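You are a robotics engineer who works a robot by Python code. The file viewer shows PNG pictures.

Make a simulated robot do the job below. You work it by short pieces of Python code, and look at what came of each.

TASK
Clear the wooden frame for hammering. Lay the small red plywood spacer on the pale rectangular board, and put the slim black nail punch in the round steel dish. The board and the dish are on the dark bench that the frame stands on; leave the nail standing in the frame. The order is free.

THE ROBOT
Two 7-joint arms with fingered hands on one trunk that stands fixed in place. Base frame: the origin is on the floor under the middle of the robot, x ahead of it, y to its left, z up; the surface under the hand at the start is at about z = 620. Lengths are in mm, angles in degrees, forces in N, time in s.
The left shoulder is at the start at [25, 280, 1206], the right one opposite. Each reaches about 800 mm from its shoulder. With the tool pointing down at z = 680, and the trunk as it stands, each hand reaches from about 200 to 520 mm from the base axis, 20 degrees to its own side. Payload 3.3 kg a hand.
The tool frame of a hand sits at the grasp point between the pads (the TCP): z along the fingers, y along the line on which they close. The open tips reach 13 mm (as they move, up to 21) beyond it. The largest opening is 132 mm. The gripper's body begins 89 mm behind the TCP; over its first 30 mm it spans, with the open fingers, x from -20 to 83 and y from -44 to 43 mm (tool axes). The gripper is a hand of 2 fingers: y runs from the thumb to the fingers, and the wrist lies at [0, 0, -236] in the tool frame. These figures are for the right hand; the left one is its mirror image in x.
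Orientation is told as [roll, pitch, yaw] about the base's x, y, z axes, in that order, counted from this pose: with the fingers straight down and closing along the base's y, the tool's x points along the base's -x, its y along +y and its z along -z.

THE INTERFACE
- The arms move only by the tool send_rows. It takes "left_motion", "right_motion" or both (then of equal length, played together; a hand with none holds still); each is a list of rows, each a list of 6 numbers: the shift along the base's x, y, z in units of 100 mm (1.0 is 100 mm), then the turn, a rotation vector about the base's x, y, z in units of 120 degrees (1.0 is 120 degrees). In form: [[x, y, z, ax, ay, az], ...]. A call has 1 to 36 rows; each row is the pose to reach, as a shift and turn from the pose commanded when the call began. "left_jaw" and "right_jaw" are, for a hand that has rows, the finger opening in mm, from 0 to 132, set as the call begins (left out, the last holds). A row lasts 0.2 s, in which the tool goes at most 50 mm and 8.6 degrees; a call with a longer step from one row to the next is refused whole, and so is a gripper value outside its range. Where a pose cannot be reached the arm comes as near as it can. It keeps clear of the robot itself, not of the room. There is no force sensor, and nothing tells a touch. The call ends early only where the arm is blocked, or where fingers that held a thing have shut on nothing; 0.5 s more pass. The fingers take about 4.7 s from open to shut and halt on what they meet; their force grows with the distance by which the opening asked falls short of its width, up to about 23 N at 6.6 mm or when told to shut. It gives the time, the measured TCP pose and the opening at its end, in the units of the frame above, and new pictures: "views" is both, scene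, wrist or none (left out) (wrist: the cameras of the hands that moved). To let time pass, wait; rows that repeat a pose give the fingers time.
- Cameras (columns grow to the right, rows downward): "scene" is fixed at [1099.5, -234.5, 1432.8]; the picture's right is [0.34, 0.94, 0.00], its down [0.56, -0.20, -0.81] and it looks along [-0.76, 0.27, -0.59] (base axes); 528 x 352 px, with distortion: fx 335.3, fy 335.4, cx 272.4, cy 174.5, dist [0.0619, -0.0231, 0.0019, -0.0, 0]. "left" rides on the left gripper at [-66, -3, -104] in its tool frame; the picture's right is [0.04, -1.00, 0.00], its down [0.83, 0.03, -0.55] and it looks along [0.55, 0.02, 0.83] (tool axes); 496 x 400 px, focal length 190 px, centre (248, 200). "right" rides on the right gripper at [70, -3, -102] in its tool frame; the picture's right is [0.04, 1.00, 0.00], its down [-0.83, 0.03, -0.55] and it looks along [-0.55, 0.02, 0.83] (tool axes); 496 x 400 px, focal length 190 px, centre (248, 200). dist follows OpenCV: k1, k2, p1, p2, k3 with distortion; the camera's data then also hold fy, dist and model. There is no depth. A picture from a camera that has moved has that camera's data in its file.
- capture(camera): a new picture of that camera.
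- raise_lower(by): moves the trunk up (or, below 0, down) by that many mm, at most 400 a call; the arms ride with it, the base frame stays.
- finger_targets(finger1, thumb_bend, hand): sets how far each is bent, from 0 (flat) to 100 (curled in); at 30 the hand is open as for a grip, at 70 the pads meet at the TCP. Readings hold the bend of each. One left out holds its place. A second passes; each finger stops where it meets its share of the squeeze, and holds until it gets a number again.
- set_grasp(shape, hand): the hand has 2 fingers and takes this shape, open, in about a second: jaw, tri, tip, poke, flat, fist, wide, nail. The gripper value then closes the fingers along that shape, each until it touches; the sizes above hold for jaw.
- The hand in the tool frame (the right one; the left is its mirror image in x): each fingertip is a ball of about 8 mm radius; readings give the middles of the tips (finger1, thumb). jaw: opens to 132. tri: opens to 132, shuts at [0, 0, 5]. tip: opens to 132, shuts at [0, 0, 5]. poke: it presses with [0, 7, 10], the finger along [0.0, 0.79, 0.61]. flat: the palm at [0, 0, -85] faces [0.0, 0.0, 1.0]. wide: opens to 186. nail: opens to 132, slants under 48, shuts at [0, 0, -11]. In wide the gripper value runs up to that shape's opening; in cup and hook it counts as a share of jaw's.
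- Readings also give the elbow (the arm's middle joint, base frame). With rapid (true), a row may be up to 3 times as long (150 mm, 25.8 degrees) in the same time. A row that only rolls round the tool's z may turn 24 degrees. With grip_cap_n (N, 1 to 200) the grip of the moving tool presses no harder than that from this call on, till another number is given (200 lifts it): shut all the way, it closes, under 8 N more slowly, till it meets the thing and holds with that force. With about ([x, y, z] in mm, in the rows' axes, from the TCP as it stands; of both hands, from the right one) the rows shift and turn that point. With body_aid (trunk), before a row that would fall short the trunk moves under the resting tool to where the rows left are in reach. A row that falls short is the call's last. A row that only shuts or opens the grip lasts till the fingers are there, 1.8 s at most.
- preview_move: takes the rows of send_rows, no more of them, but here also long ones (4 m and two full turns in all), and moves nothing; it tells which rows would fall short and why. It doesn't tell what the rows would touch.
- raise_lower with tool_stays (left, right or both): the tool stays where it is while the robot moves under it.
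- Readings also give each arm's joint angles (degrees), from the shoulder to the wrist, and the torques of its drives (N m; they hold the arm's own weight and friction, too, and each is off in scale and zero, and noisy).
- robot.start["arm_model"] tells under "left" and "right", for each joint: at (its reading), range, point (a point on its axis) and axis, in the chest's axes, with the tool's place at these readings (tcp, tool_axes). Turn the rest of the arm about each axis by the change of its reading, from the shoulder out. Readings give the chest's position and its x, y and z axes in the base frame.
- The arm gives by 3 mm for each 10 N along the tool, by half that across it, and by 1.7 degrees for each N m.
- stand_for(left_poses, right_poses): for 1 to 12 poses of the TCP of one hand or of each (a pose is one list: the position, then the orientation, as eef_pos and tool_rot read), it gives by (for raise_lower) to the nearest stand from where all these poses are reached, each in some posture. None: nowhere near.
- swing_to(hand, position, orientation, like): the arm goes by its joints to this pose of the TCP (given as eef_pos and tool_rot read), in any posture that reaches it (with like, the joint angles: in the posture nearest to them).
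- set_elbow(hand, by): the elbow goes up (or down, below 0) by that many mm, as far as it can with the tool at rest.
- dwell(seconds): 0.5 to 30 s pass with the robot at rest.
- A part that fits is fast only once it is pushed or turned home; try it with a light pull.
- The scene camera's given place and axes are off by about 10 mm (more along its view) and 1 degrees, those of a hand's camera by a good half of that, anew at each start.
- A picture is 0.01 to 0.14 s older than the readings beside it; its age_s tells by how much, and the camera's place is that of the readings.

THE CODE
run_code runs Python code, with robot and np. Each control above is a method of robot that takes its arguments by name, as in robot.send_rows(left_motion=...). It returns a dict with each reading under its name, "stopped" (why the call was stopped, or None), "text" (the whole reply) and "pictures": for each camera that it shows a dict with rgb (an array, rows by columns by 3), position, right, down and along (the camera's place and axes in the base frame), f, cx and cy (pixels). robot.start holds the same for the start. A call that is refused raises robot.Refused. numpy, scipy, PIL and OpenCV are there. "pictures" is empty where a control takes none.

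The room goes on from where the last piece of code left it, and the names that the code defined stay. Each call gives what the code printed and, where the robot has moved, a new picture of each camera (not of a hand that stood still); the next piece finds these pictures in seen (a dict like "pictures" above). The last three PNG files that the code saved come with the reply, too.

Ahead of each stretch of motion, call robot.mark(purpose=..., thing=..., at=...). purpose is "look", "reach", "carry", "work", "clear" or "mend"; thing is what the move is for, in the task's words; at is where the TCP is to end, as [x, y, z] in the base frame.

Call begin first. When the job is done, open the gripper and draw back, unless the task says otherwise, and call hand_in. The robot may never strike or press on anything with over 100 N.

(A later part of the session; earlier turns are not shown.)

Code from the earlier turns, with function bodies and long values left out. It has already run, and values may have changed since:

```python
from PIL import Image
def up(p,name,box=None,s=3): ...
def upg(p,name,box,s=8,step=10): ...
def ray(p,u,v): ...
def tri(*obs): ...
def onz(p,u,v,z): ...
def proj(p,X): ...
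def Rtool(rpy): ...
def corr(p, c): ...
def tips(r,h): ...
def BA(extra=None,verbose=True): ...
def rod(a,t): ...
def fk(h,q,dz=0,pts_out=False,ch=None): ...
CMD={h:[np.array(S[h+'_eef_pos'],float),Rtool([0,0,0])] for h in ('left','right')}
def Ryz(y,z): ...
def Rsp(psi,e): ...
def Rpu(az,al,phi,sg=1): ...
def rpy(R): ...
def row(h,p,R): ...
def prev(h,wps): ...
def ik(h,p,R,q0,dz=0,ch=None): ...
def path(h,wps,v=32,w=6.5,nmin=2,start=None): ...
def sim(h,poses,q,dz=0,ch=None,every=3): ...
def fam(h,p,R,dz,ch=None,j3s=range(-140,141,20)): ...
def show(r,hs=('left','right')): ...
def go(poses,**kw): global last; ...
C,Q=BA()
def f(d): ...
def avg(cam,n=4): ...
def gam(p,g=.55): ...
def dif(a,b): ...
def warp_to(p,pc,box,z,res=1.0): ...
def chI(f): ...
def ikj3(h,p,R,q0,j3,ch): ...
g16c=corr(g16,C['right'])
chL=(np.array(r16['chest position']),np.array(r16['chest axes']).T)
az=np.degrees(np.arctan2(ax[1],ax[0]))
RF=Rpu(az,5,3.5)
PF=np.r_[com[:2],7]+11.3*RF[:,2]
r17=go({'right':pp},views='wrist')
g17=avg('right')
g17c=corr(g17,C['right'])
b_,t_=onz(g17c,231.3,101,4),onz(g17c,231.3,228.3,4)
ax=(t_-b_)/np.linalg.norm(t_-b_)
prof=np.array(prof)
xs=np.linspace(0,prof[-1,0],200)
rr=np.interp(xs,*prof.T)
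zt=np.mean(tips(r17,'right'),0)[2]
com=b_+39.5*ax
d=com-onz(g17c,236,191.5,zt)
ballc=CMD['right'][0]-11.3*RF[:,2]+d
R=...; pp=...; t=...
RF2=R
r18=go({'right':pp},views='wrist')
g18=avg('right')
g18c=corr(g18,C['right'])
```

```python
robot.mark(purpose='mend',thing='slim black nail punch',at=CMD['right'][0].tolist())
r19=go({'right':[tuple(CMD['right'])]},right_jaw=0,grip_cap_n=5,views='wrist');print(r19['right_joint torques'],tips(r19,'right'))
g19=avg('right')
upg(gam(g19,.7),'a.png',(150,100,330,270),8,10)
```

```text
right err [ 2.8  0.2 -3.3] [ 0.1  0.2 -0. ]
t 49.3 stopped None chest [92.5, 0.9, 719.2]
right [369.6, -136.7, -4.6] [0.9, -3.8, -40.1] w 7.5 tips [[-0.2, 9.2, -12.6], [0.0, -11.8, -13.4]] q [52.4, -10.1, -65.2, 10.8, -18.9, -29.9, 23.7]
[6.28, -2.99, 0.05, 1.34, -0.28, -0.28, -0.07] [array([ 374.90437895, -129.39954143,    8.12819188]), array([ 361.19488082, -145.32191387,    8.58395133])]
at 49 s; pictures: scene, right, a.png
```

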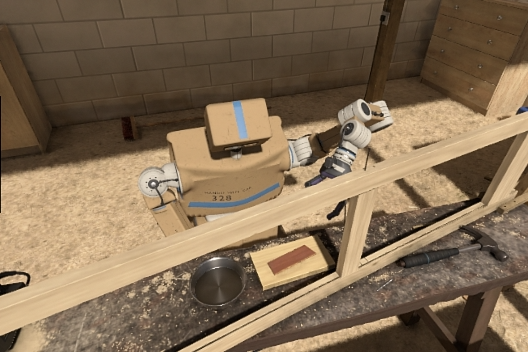

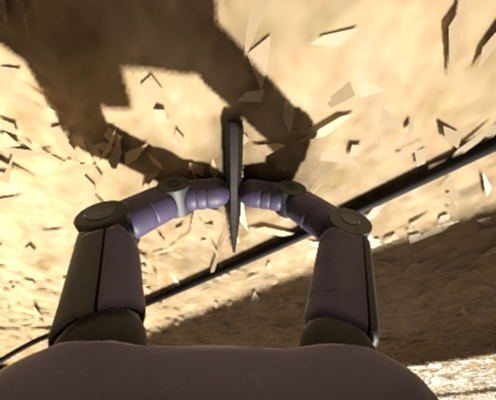

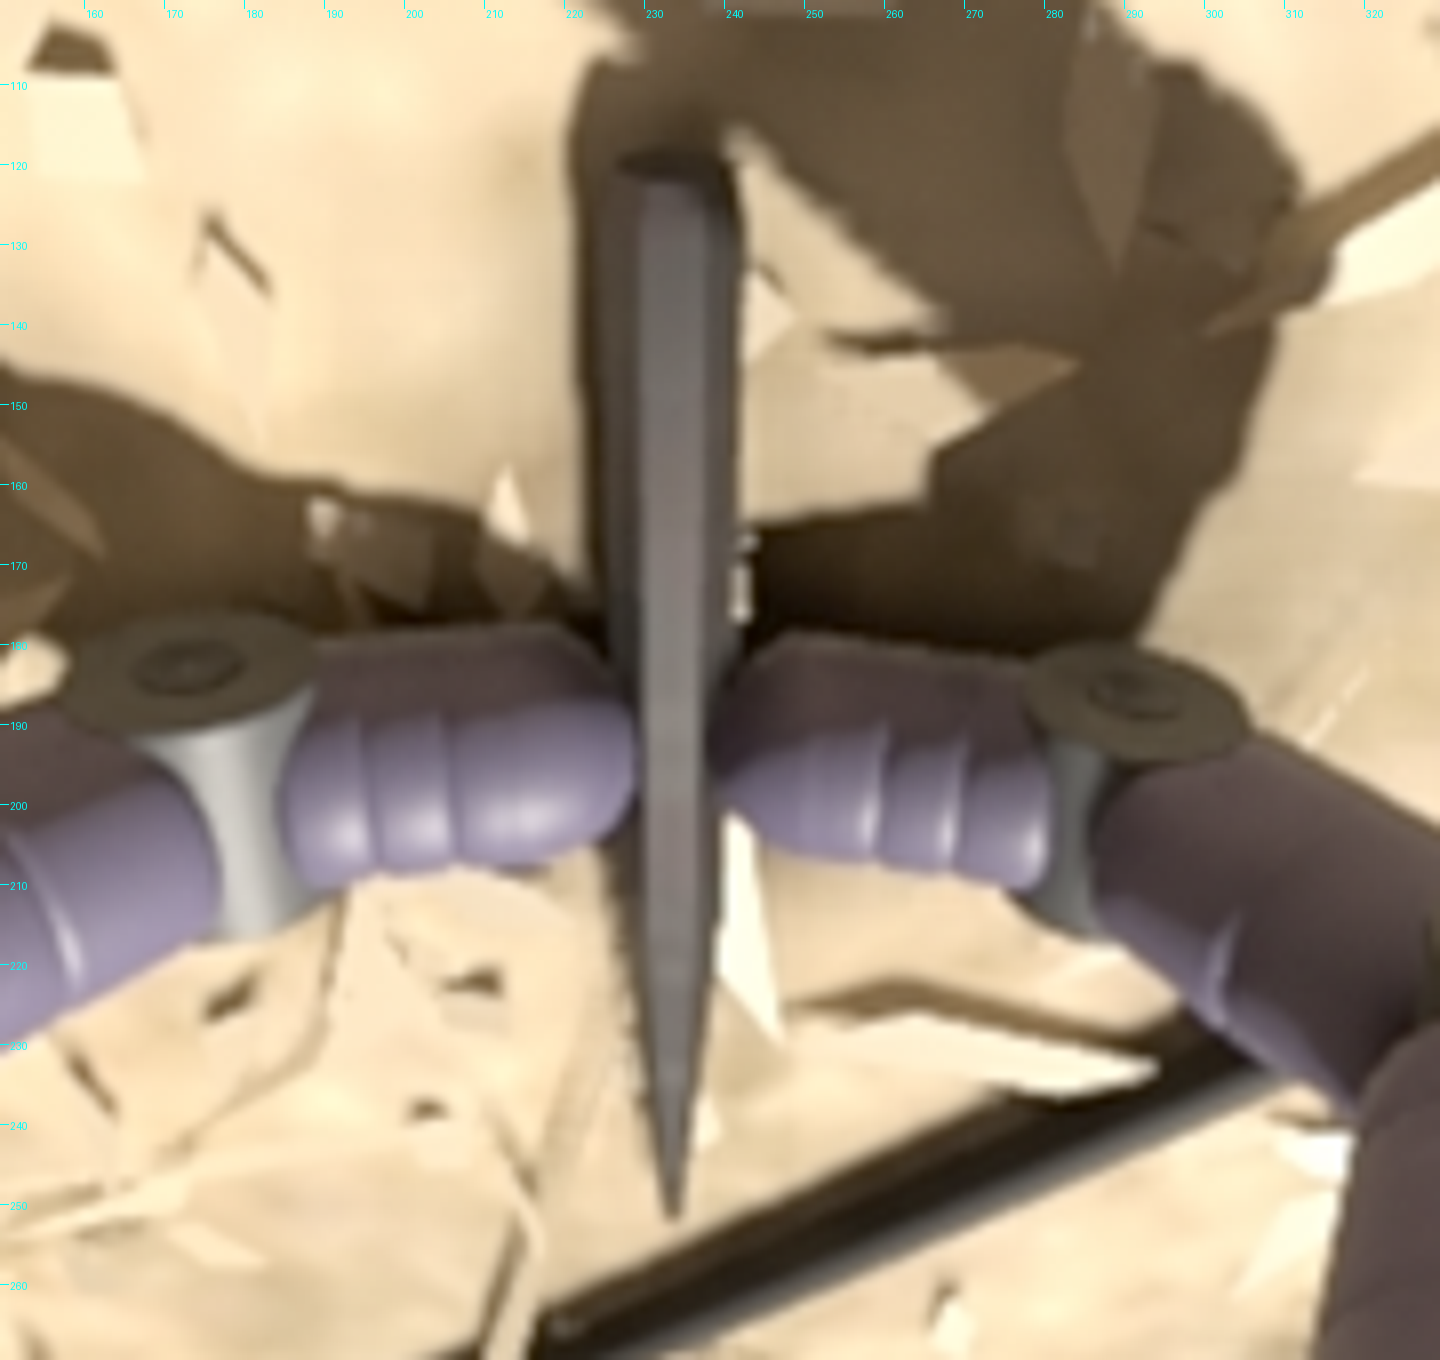

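```python
p0=CMD['right'][0]
robot.mark(purpose='mend',thing='slim black nail punch',at=(p0+[0,0,32]).tolist())
r20=go({'right':[(p0+[0,0,z],RF2) for z in (8,16,24,32)]},views='wrist');print(tips(r20,'right'))
g20=avg('right')
upg(gam(g20,.7),'a.png',(150,100,330,270),8,10)
```

```text
right err [ 0.3  1.5 -1.7] [ 0.3  0.  -0. ]
t 50.5 stopped stopped in row 4 (right hand): the held thing left the tool; the commanded pose is now the measured one chest [92.7, 0.6, 719.0]
right [367.1, -135.4, 29.0] [1.2, -3.8, -40.1] w 0.0 tips [[0.6, 5.8, -10.8], [0.0, -7.9, -10.4]] q [57.0, 4.6, -85.6, 44.8, -36.5, -38.0, 58.8]
time: 50.5
left_eef_pos: [474.7, 148.5, 772.0]
left_tool_rot: [-0.2, -44.3, -59.8]
left_width: 65.2
left_shape: jaw
left_bend: [50.0, 50.0]
left_fingertips: [[0.1, 40.5, 4.8], [0.0, -40.6, 4.7]]
left_joint angles: [170.2, 47.5, -98.3, 108.2, -57.1, 36.7, -152.7]
left_joint torques: [8.11, -3.74, 4.59, -3.05, 0.72, -0.24, 0.01]
left_elbow: [236.5, 479.8, 889.4]
right_eef_pos: [367.1, -135.4, 29.0]
right_tool_rot: [1.2, -3.8, -40.1]
right_width: 0.0
right_shape: nail
right_bend: [75.0, 85.0]
right_fingertips: [[0.6, 5.8, -10.8], [0.0, -7.9, -10.4]]
right_joint angles: [57.0, 4.6, -85.6, 44.8, -36.5, -38.0, 58.8]
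right_joint torques: [8.69, -2.49, 1.98, 2.48, 0.0, 0.03, -0.16]
right_elbow: [264.9, -274.2, 463.6]
right joints allow a turn about the tool's z of: [180.0, -280.0]
trunk travel left (down, up): [-2.0, 759.0]
chest position: [92.7, 0.6, 719.0]
chest axes: [[0.9027, -0.0004, -0.4302], [0.0, 1.0, -0.001], [0.4302, 0.0009, 0.9027]]
stopped in row 4 (right hand): the held thing left the tool; the commanded pose is now the measured one
[array([ 369.67793093, -130.28569205,   39.85532709]), array([ 361.35353024, -141.17135324,   39.20977801])]
at 51 s; pictures: scene, right, a.png
```

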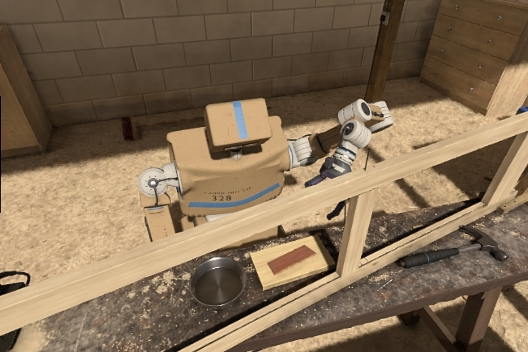

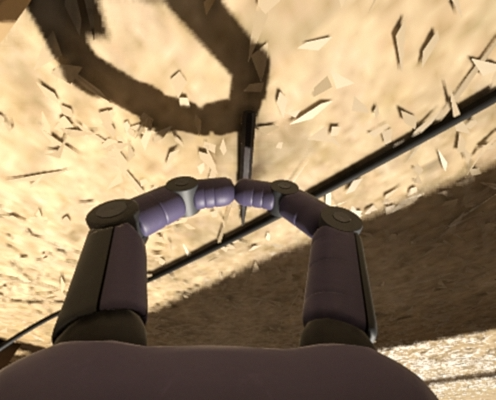

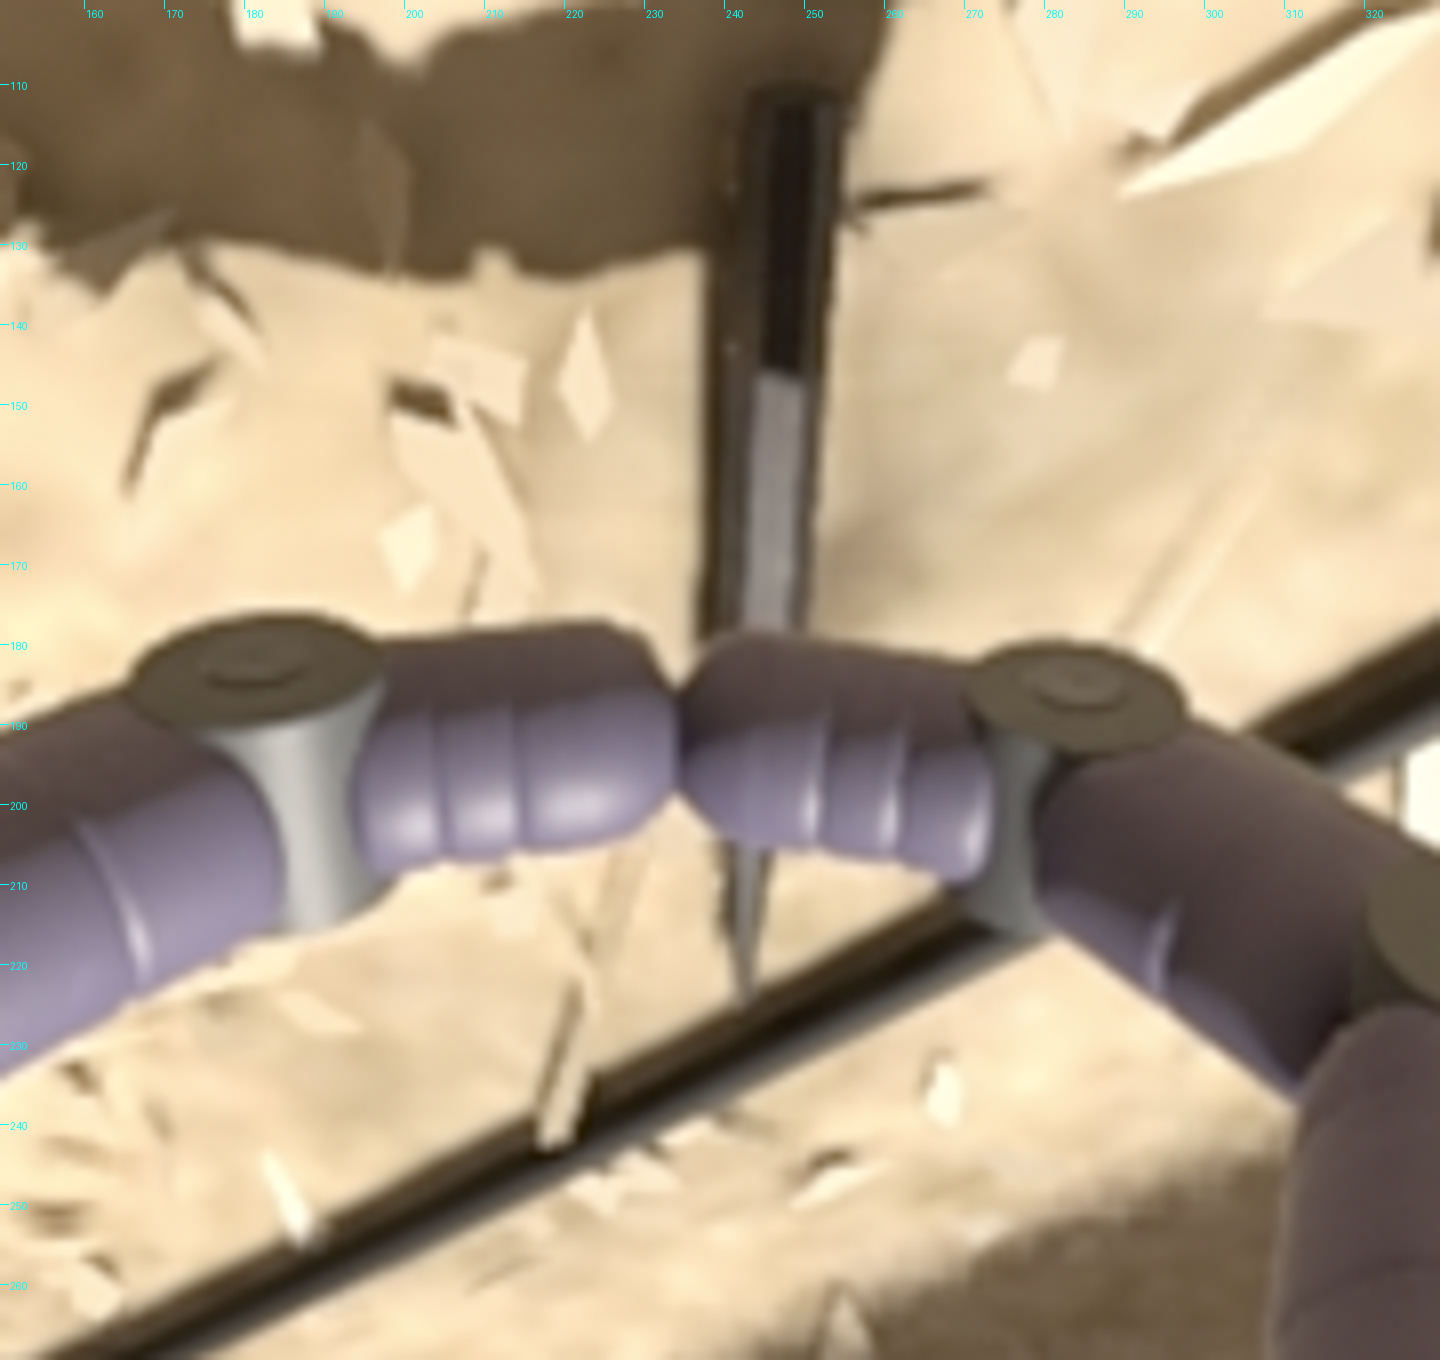

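```python
CMD['right']=[np.array(r20['right_eef_pos'],float),Rtool(r20['right_tool_rot'])]
print(robot.preview_move(right_motion=[[0]*6])['text'])
g20c=corr(g20,C['right'])
b_,t_=onz(g20c,247.8,110.5,4.2),onz(g20c,242.8,224.5,4.2);ax=(t_-b_)/np.linalg.norm(t_-b_)
az=np.degrees(np.arctan2(ax[1],ax[0]));com=b_+39*ax;print(b_,t_,np.linalg.norm(t_-b_),az,com)
box=(290,440,-220,-60)
ims=[warp_to(gam(p,.7),corr(p,C['right']),box,0,.25) for p in (g17,g18,g19,g20)]
Image.fromarray(np.vstack([np.hstack(ims[:2]),np.hstack(ims[2:])]).astype(np.uint8)).save('a.png')
for al,phi in ((5,0),(5,2),(5,4),(5,6),(8,3),(10,5)):
    R=Rpu(az,al,phi);out=[]
    for zc in (9,7,5,3,1):
        p=np.r_[com[:2],zc]+11.3*R[:,2]
        out.append((zc,'every row' in prev('right',[(p+[0,0,20],R),(p,R)])['text'],round(float(ik('right',p,R,[52,-5,-75,20,-25,-30,40],0,chL)[0][3]))))
    print(al,phi,out)
upg(gam(g18,.45),'b.png',(180,155,290,215),14,10)
```

```text
every row is in reach
right fingertips at the last pose, as now bent (base frame): [[371.0, -131.0, 40.0], [362.0, -142.0, 40.0]]
[ 342.4 -109.     4.2] [ 419.8 -174.7    4.2] 101.52462755410632 -40.32583628886921 [ 372.13268726 -134.23821128    4.2       ]
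5 0 [(9, True, 12), (7, True, 12), (5, True, 12), (3, True, 12), (1, False, 12)]
5 2 [(9, True, 17), (7, True, 13), (5, True, 12), (3, True, 12), (1, True, 12)]
5 4 [(9, True, 26), (7, True, 23), (5, True, 19), (3, True, 15), (1, True, 12)]
5 6 [(9, True, 31), (7, True, 29), (5, True, 27), (3, True, 24), (1, True, 20)]
8 3 [(9, True, 25), (7, True, 22), (5, True, 19), (3, True, 14), (1, True, 12)]
10 5 [(9, True, 31), (7, True, 29), (5, True, 27), (3, True, 24), (1, True, 21)]
at 51 s; pictures: scene, a.png, b.png
```

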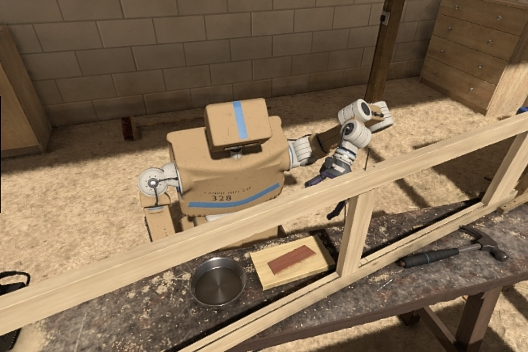

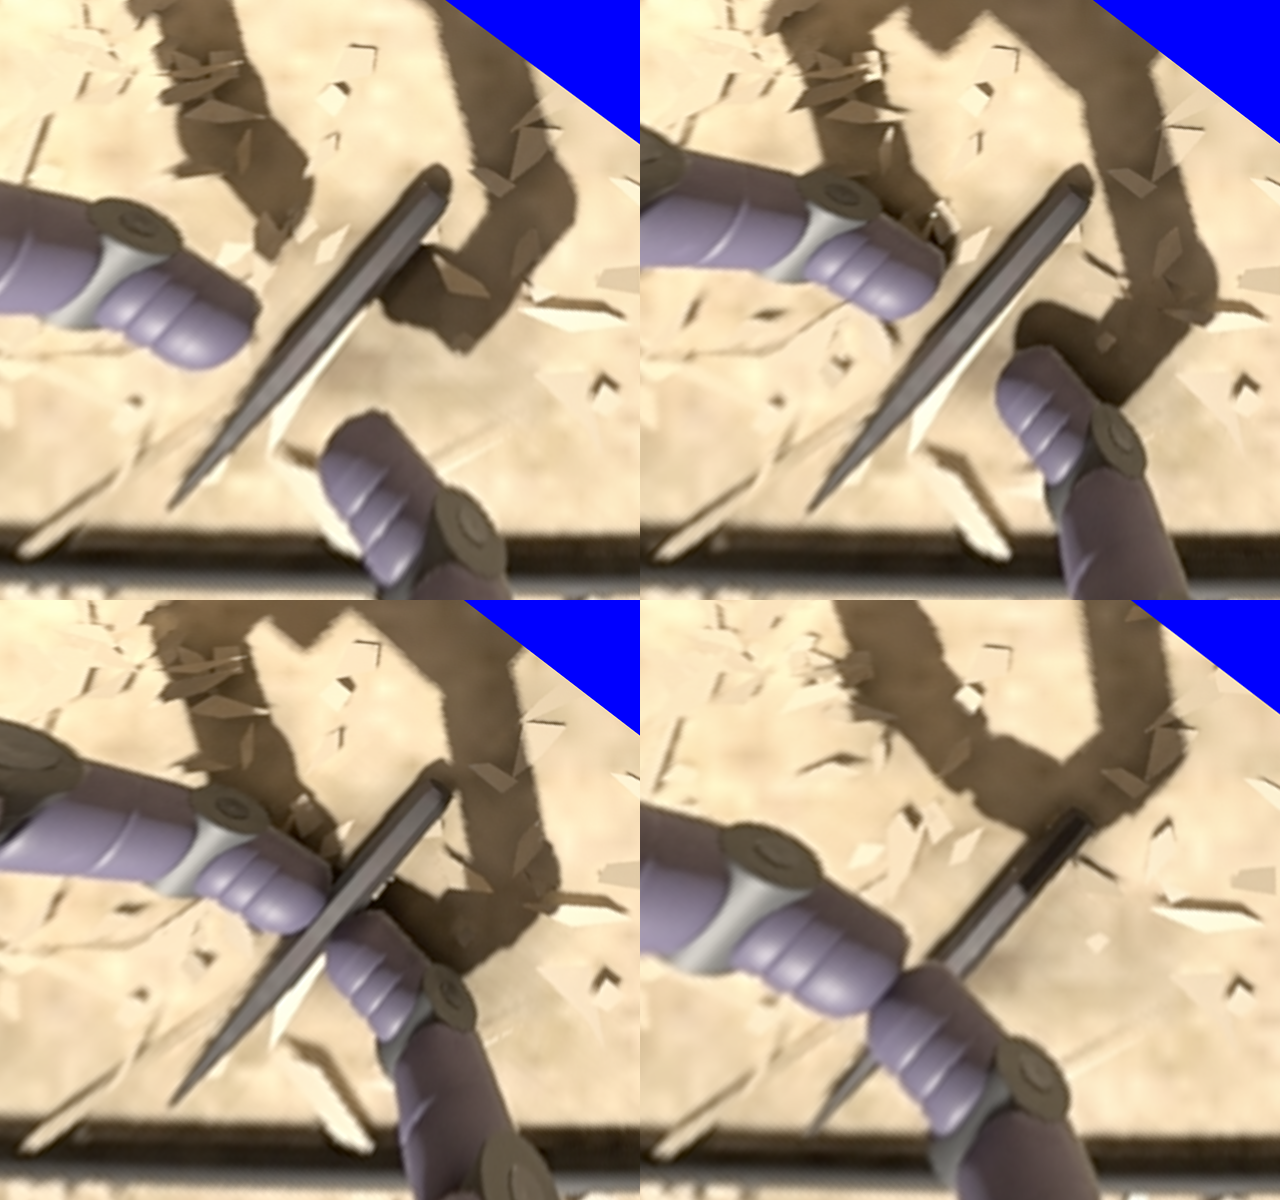

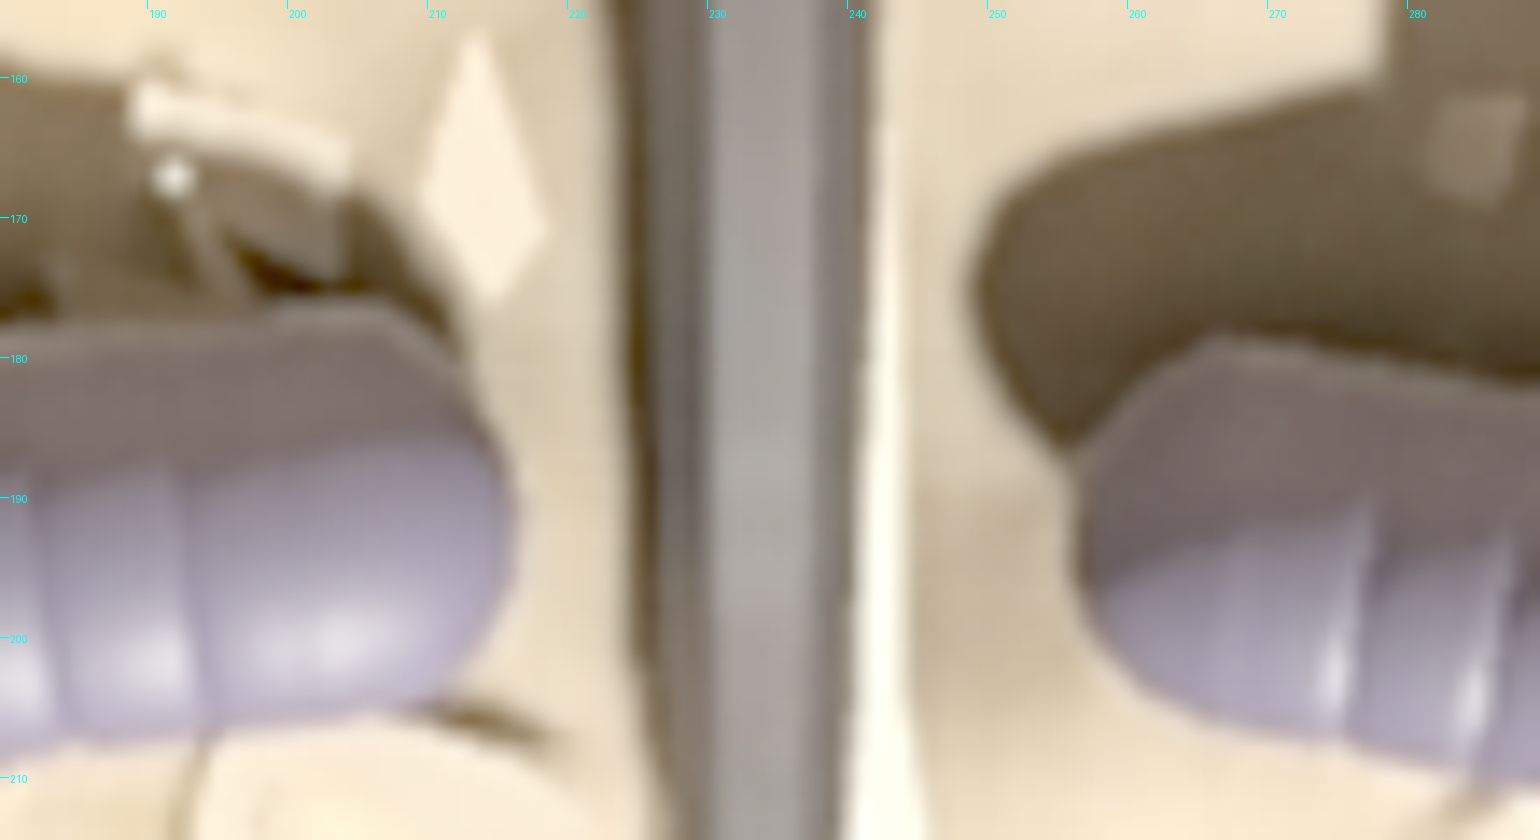

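```python
RF3=Rpu(az,5,1)
pc=np.r_[com[:2]+[-1.5,-1.8],2.5]+11.3*RF3[:,2]
p0=CMD['right'][0]
pp=[(np.r_[p0[:2]+(pc[:2]-p0[:2])*a,p0[2]+(pc[2]-p0[2])*b],RF3) for a,b in ((.3,.06),(.7,.22),(1,.45),(1,.68),(1,.88),(1,1))]
t=prev('right',pp)['text'];print(t)
assert 'every row' in t
robot.mark(purpose='mend',thing='slim black nail punch',at=pc.tolist())
r21=go({'right':pp},right_jaw=20,views='wrist');print(r21['right_joint torques'],tips(r21,'right'),r21['right_bend'])
upg(gam(r21['pictures']['right'],.7),'a.png',(150,100,330,270),8,10)
mid=np.mean(tips(r21,'right'),0);off=(com-mid)@RF3;print(off)
if not r21['stopped'] and abs(off[1])<4 and mid[2]<10:
    r22=go({'right':[tuple(CMD['right'])]},right_jaw=0,grip_cap_n=5,views='wrist');print(r22['right_joint torques'],tips(r22,'right'),r22['right_bend'])
    g22=avg('right')
    upg(gam(g22,.7),'b.png',(150,100,330,270),8,10)
```

```text
every row is in reach
right fingertips at the last pose, as now bent (base frame): [[375.0, -132.0, 3.0], [366.0, -143.0, 2.0]]
right err [3.3 2.6 3.9] [0.5 0.1 0. ]
t 52.2 stopped None chest [93.0, 0.9, 720.3]
right [374.8, -133.9, -4.9] [1.3, -4.6, -40.4] w 23.2 tips [[-0.2, 19.1, -11.8], [0.5, -17.0, -13.1]] q [49.3, -10.9, -48.5, 12.3, -7.7, -34.5, 3.5]
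[1.57, 1.43, 0.11, -1.5, 0.13, -0.99, -0.23] [array([ 386.40725283, -119.05572804,    7.30693539]), array([ 362.43631591, -146.08543916,    7.72990056])] [69.0, 53.0]
[ 0.94842993 -2.81020714  3.19938462]
right err [1.6 1.2 3.3] [ 0.2  0.2 -0.1]
t 52.6 stopped None chest [93.1, 0.8, 720.0]
right [373.1, -135.3, -5.5] [1.0, -4.7, -40.5] w 21.7 tips [[-0.2, 16.0, -13.6], [-0.1, -14.2, -15.0]] q [49.1, -10.7, -48.8, 12.4, -7.7, -34.7, 3.9]
[3.47, -0.95, 0.0, 0.61, 0.31, -0.02, -0.12] [array([ 382.62236954, -122.7068241 ,    8.34689131]), array([ 362.86599617, -145.57499771,    9.20848693])] [71.0, 55.0]
at 53 s; pictures: scene, right, a.png, b.png
```

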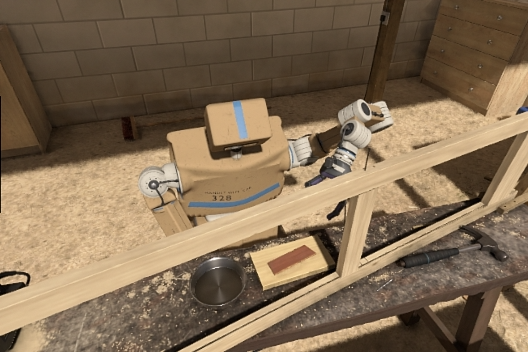

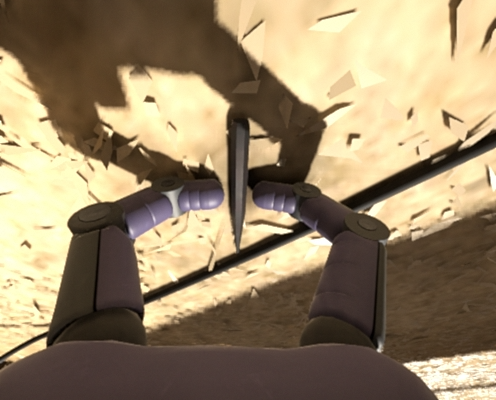

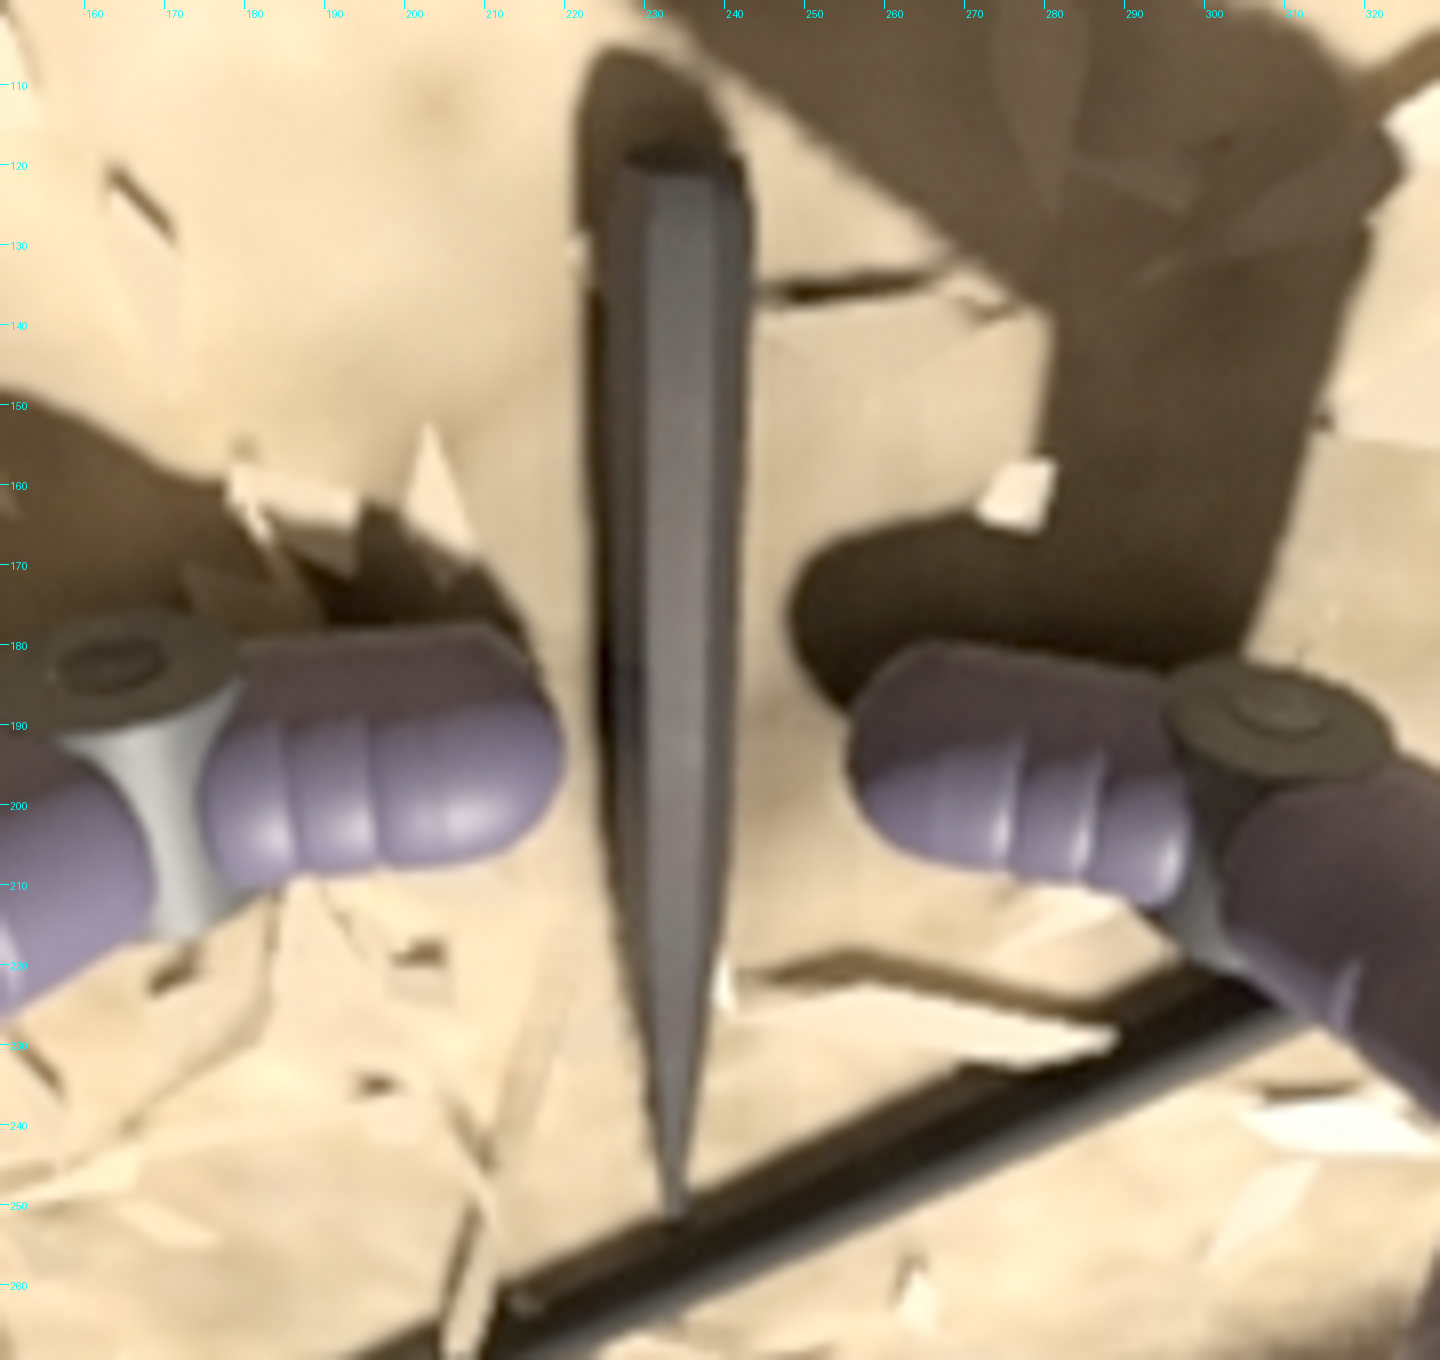

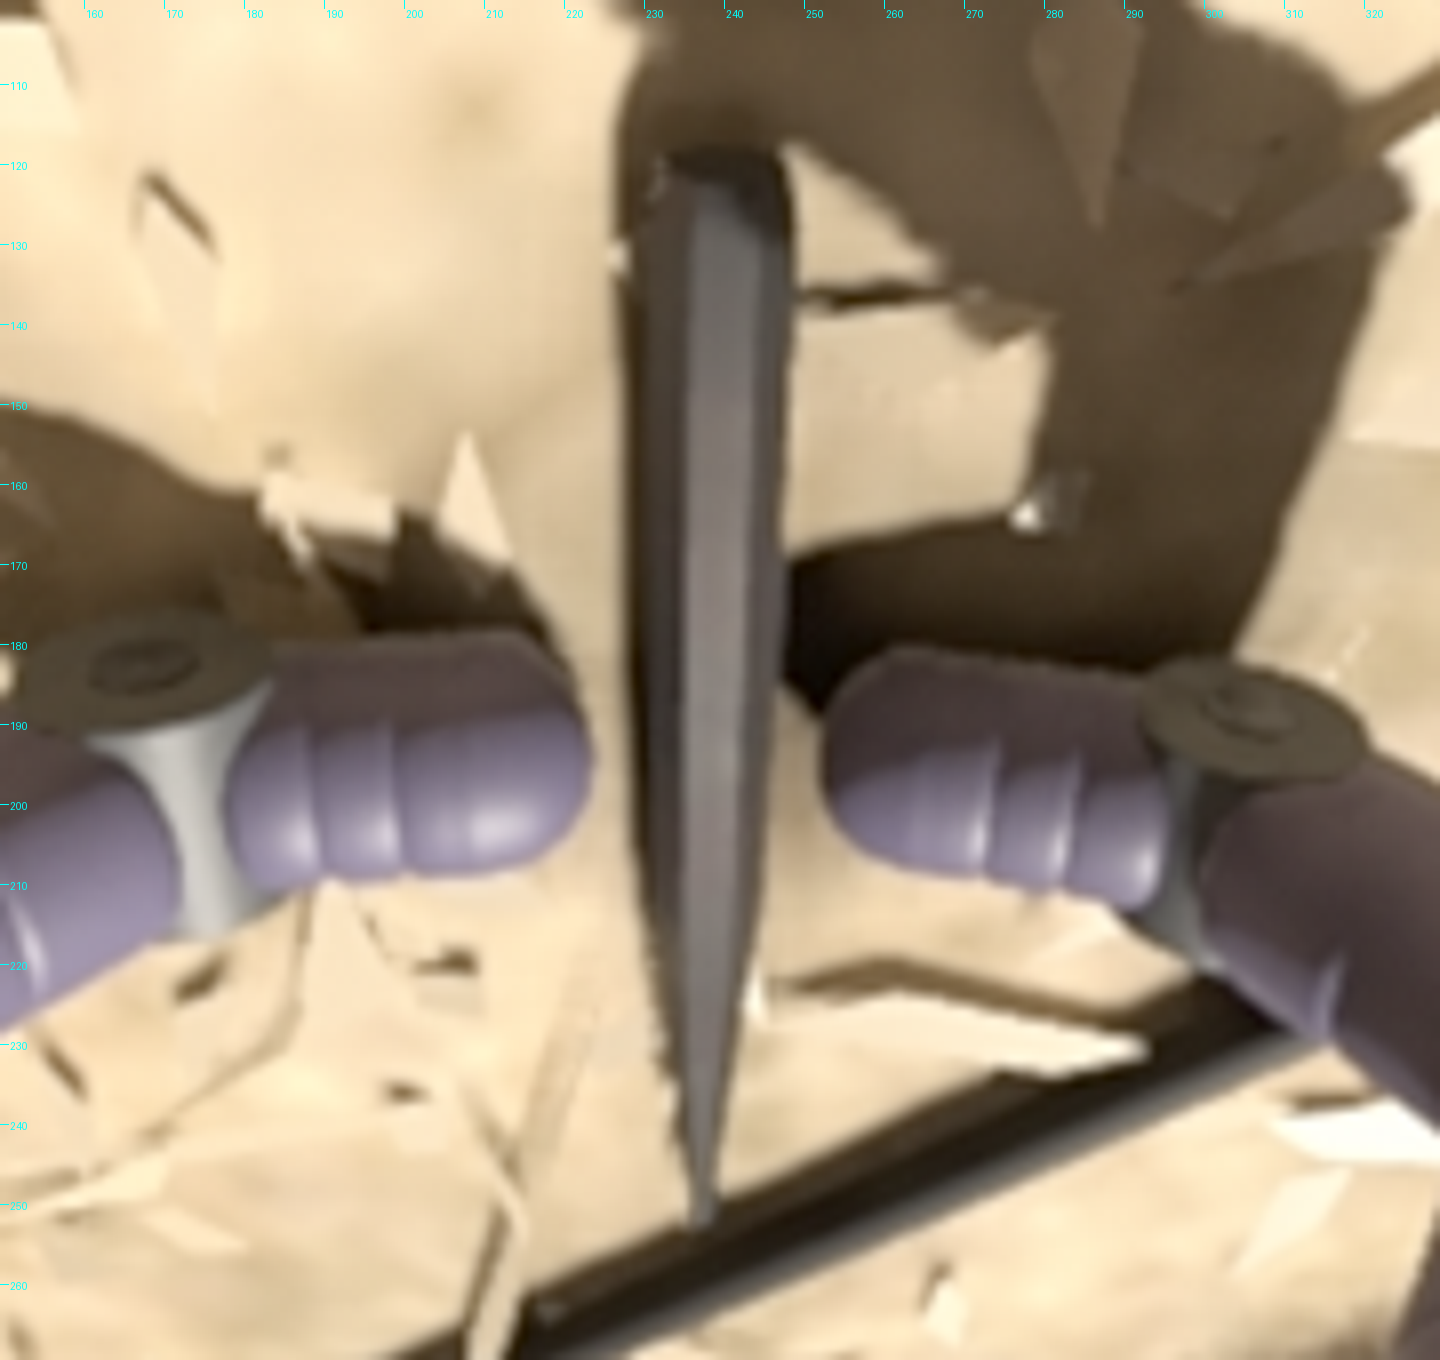

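```python
robot.mark(purpose='mend',thing='slim black nail punch',at=pc.tolist())
r23=go({'right':[tuple(CMD['right'])]*2},right_jaw=0,grip_cap_n=9,views='wrist');print(r23['right_joint torques'],tips(r23,'right'),r23['right_bend'])
g23=avg('right')
upg(gam(g23,.6),'b.png',(150,100,330,270),8,10)
```

```text
right err [ 0.3 -1.6  1.8] [-0.   0.4 -0.2]
t 53.5 stopped None chest [93.1, 0.8, 720.0]
right [371.8, -138.1, -7.0] [0.7, -4.7, -40.6] w 14.7 tips [[0.0, 11.6, -15.6], [-0.5, -12.5, -16.4]] q [49.0, -10.7, -48.9, 12.3, -7.7, -34.7, 3.8]
[6.55, -2.72, 0.32, 2.6, 0.19, 1.02, -0.07] [array([ 378.24511378, -128.59847514,    8.68762359]), array([ 362.90317469, -147.20030623,    9.23240358])] [74.0, 92.0]
at 53 s; pictures: scene, right, b.png
```

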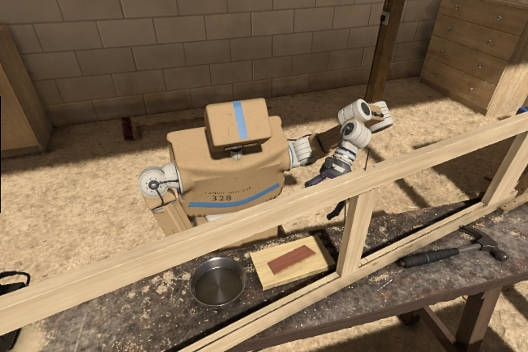

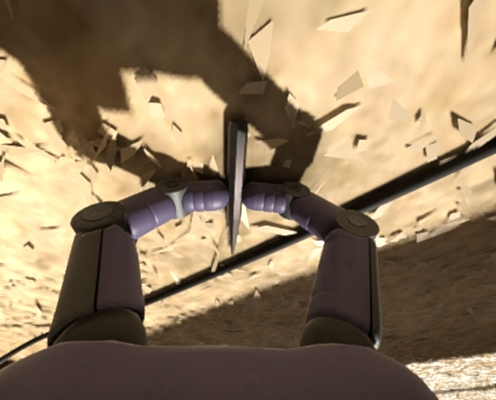

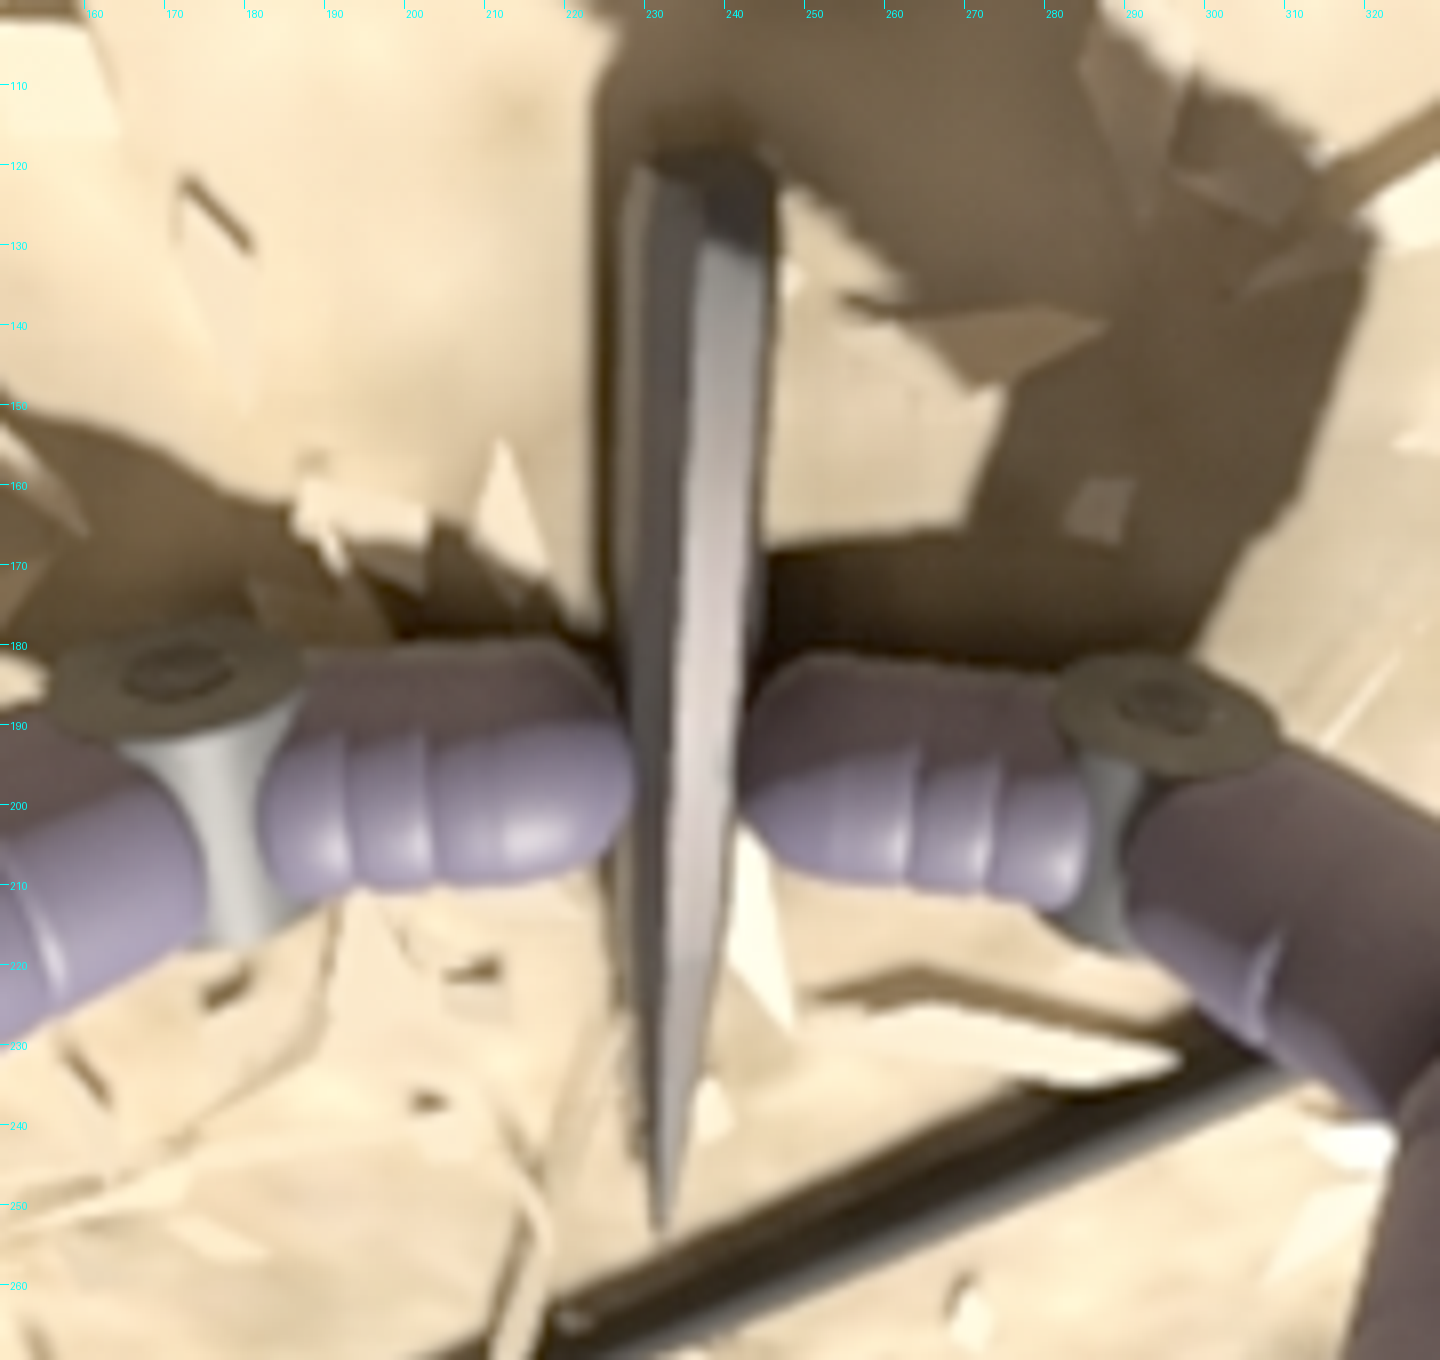

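```python
p0=CMD['right'][0]
robot.mark(purpose='mend',thing='slim black nail punch',at=(p0+[0,0,28]).tolist())
r24=go({'right':[(p0+[-z*.15,-z*.15,z],RF3) for z in (3,7,12,20,28)]},views='wrist');print(tips(r24,'right'),r24['right_bend'])
g24=avg('right')
upg(gam(g24,.6),'a.png',(150,100,330,270),8,10)
```

```text
right err [-1.7 -0.2  0.5] [ 0.2 -0.1 -0.2]
t 54.9 stopped stopped in row 5 (right hand): the held thing left the tool; the commanded pose is now the measured one chest [93.5, 0.4, 720.3]
right [365.6, -140.9, 19.7] [1.2, -4.9, -40.6] w 0.0 tips [[-0.1, 6.8, -10.1], [0.1, -7.0, -11.4]] q [39.0, 2.1, -49.7, 47.6, -11.4, -53.0, 8.6]
time: 54.9
left_eef_pos: [474.6, 148.5, 772.1]
left_tool_rot: [-0.2, -44.3, -59.8]
left_width: 65.2
left_shape: jaw
left_bend: [50.0, 50.0]
left_fingertips: [[0.1, 40.5, 4.8], [0.0, -40.6, 4.7]]
left_joint angles: [170.1, 47.4, -98.4, 108.2, -57.1, 36.7, -152.7]
left_joint torques: [8.56, -3.89, 4.44, -3.13, 0.69, -0.25, 0.02]
left_elbow: [234.2, 476.4, 887.5]
right_eef_pos: [365.6, -140.9, 19.7]
right_tool_rot: [1.2, -4.9, -40.6]
right_width: 0.0
right_shape: nail
right_bend: [75.0, 85.0]
right_fingertips: [[-0.1, 6.8, -10.1], [0.1, -7.0, -11.4]]
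right_joint angles: [39.0, 2.1, -49.7, 47.6, -11.4, -53.0, 8.6]
right_joint torques: [6.36, -2.64, 0.98, 3.32, 0.04, 0.05, -0.12]
right_elbow: [195.7, -268.7, 433.4]
right joints allow a turn about the tool's z of: [80.0, -280.0]
trunk travel left (down, up): [-2.0, 759.0]
chest position: [93.5, 0.4, 720.3]
chest axes: [[0.903, -0.0004, -0.4297], [0.0, 1.0, -0.001], [0.4297, 0.0009, 0.903]]
stopped in row 5 (right hand): the held thing left the tool; the commanded pose is now the measured one
[array([ 369.2981692 , -135.39430394,   29.91131018]), array([ 360.08488873, -145.70475966,   30.90124244])] [75.0, 85.0]
at 55 s; pictures: scene, right, a.png
```

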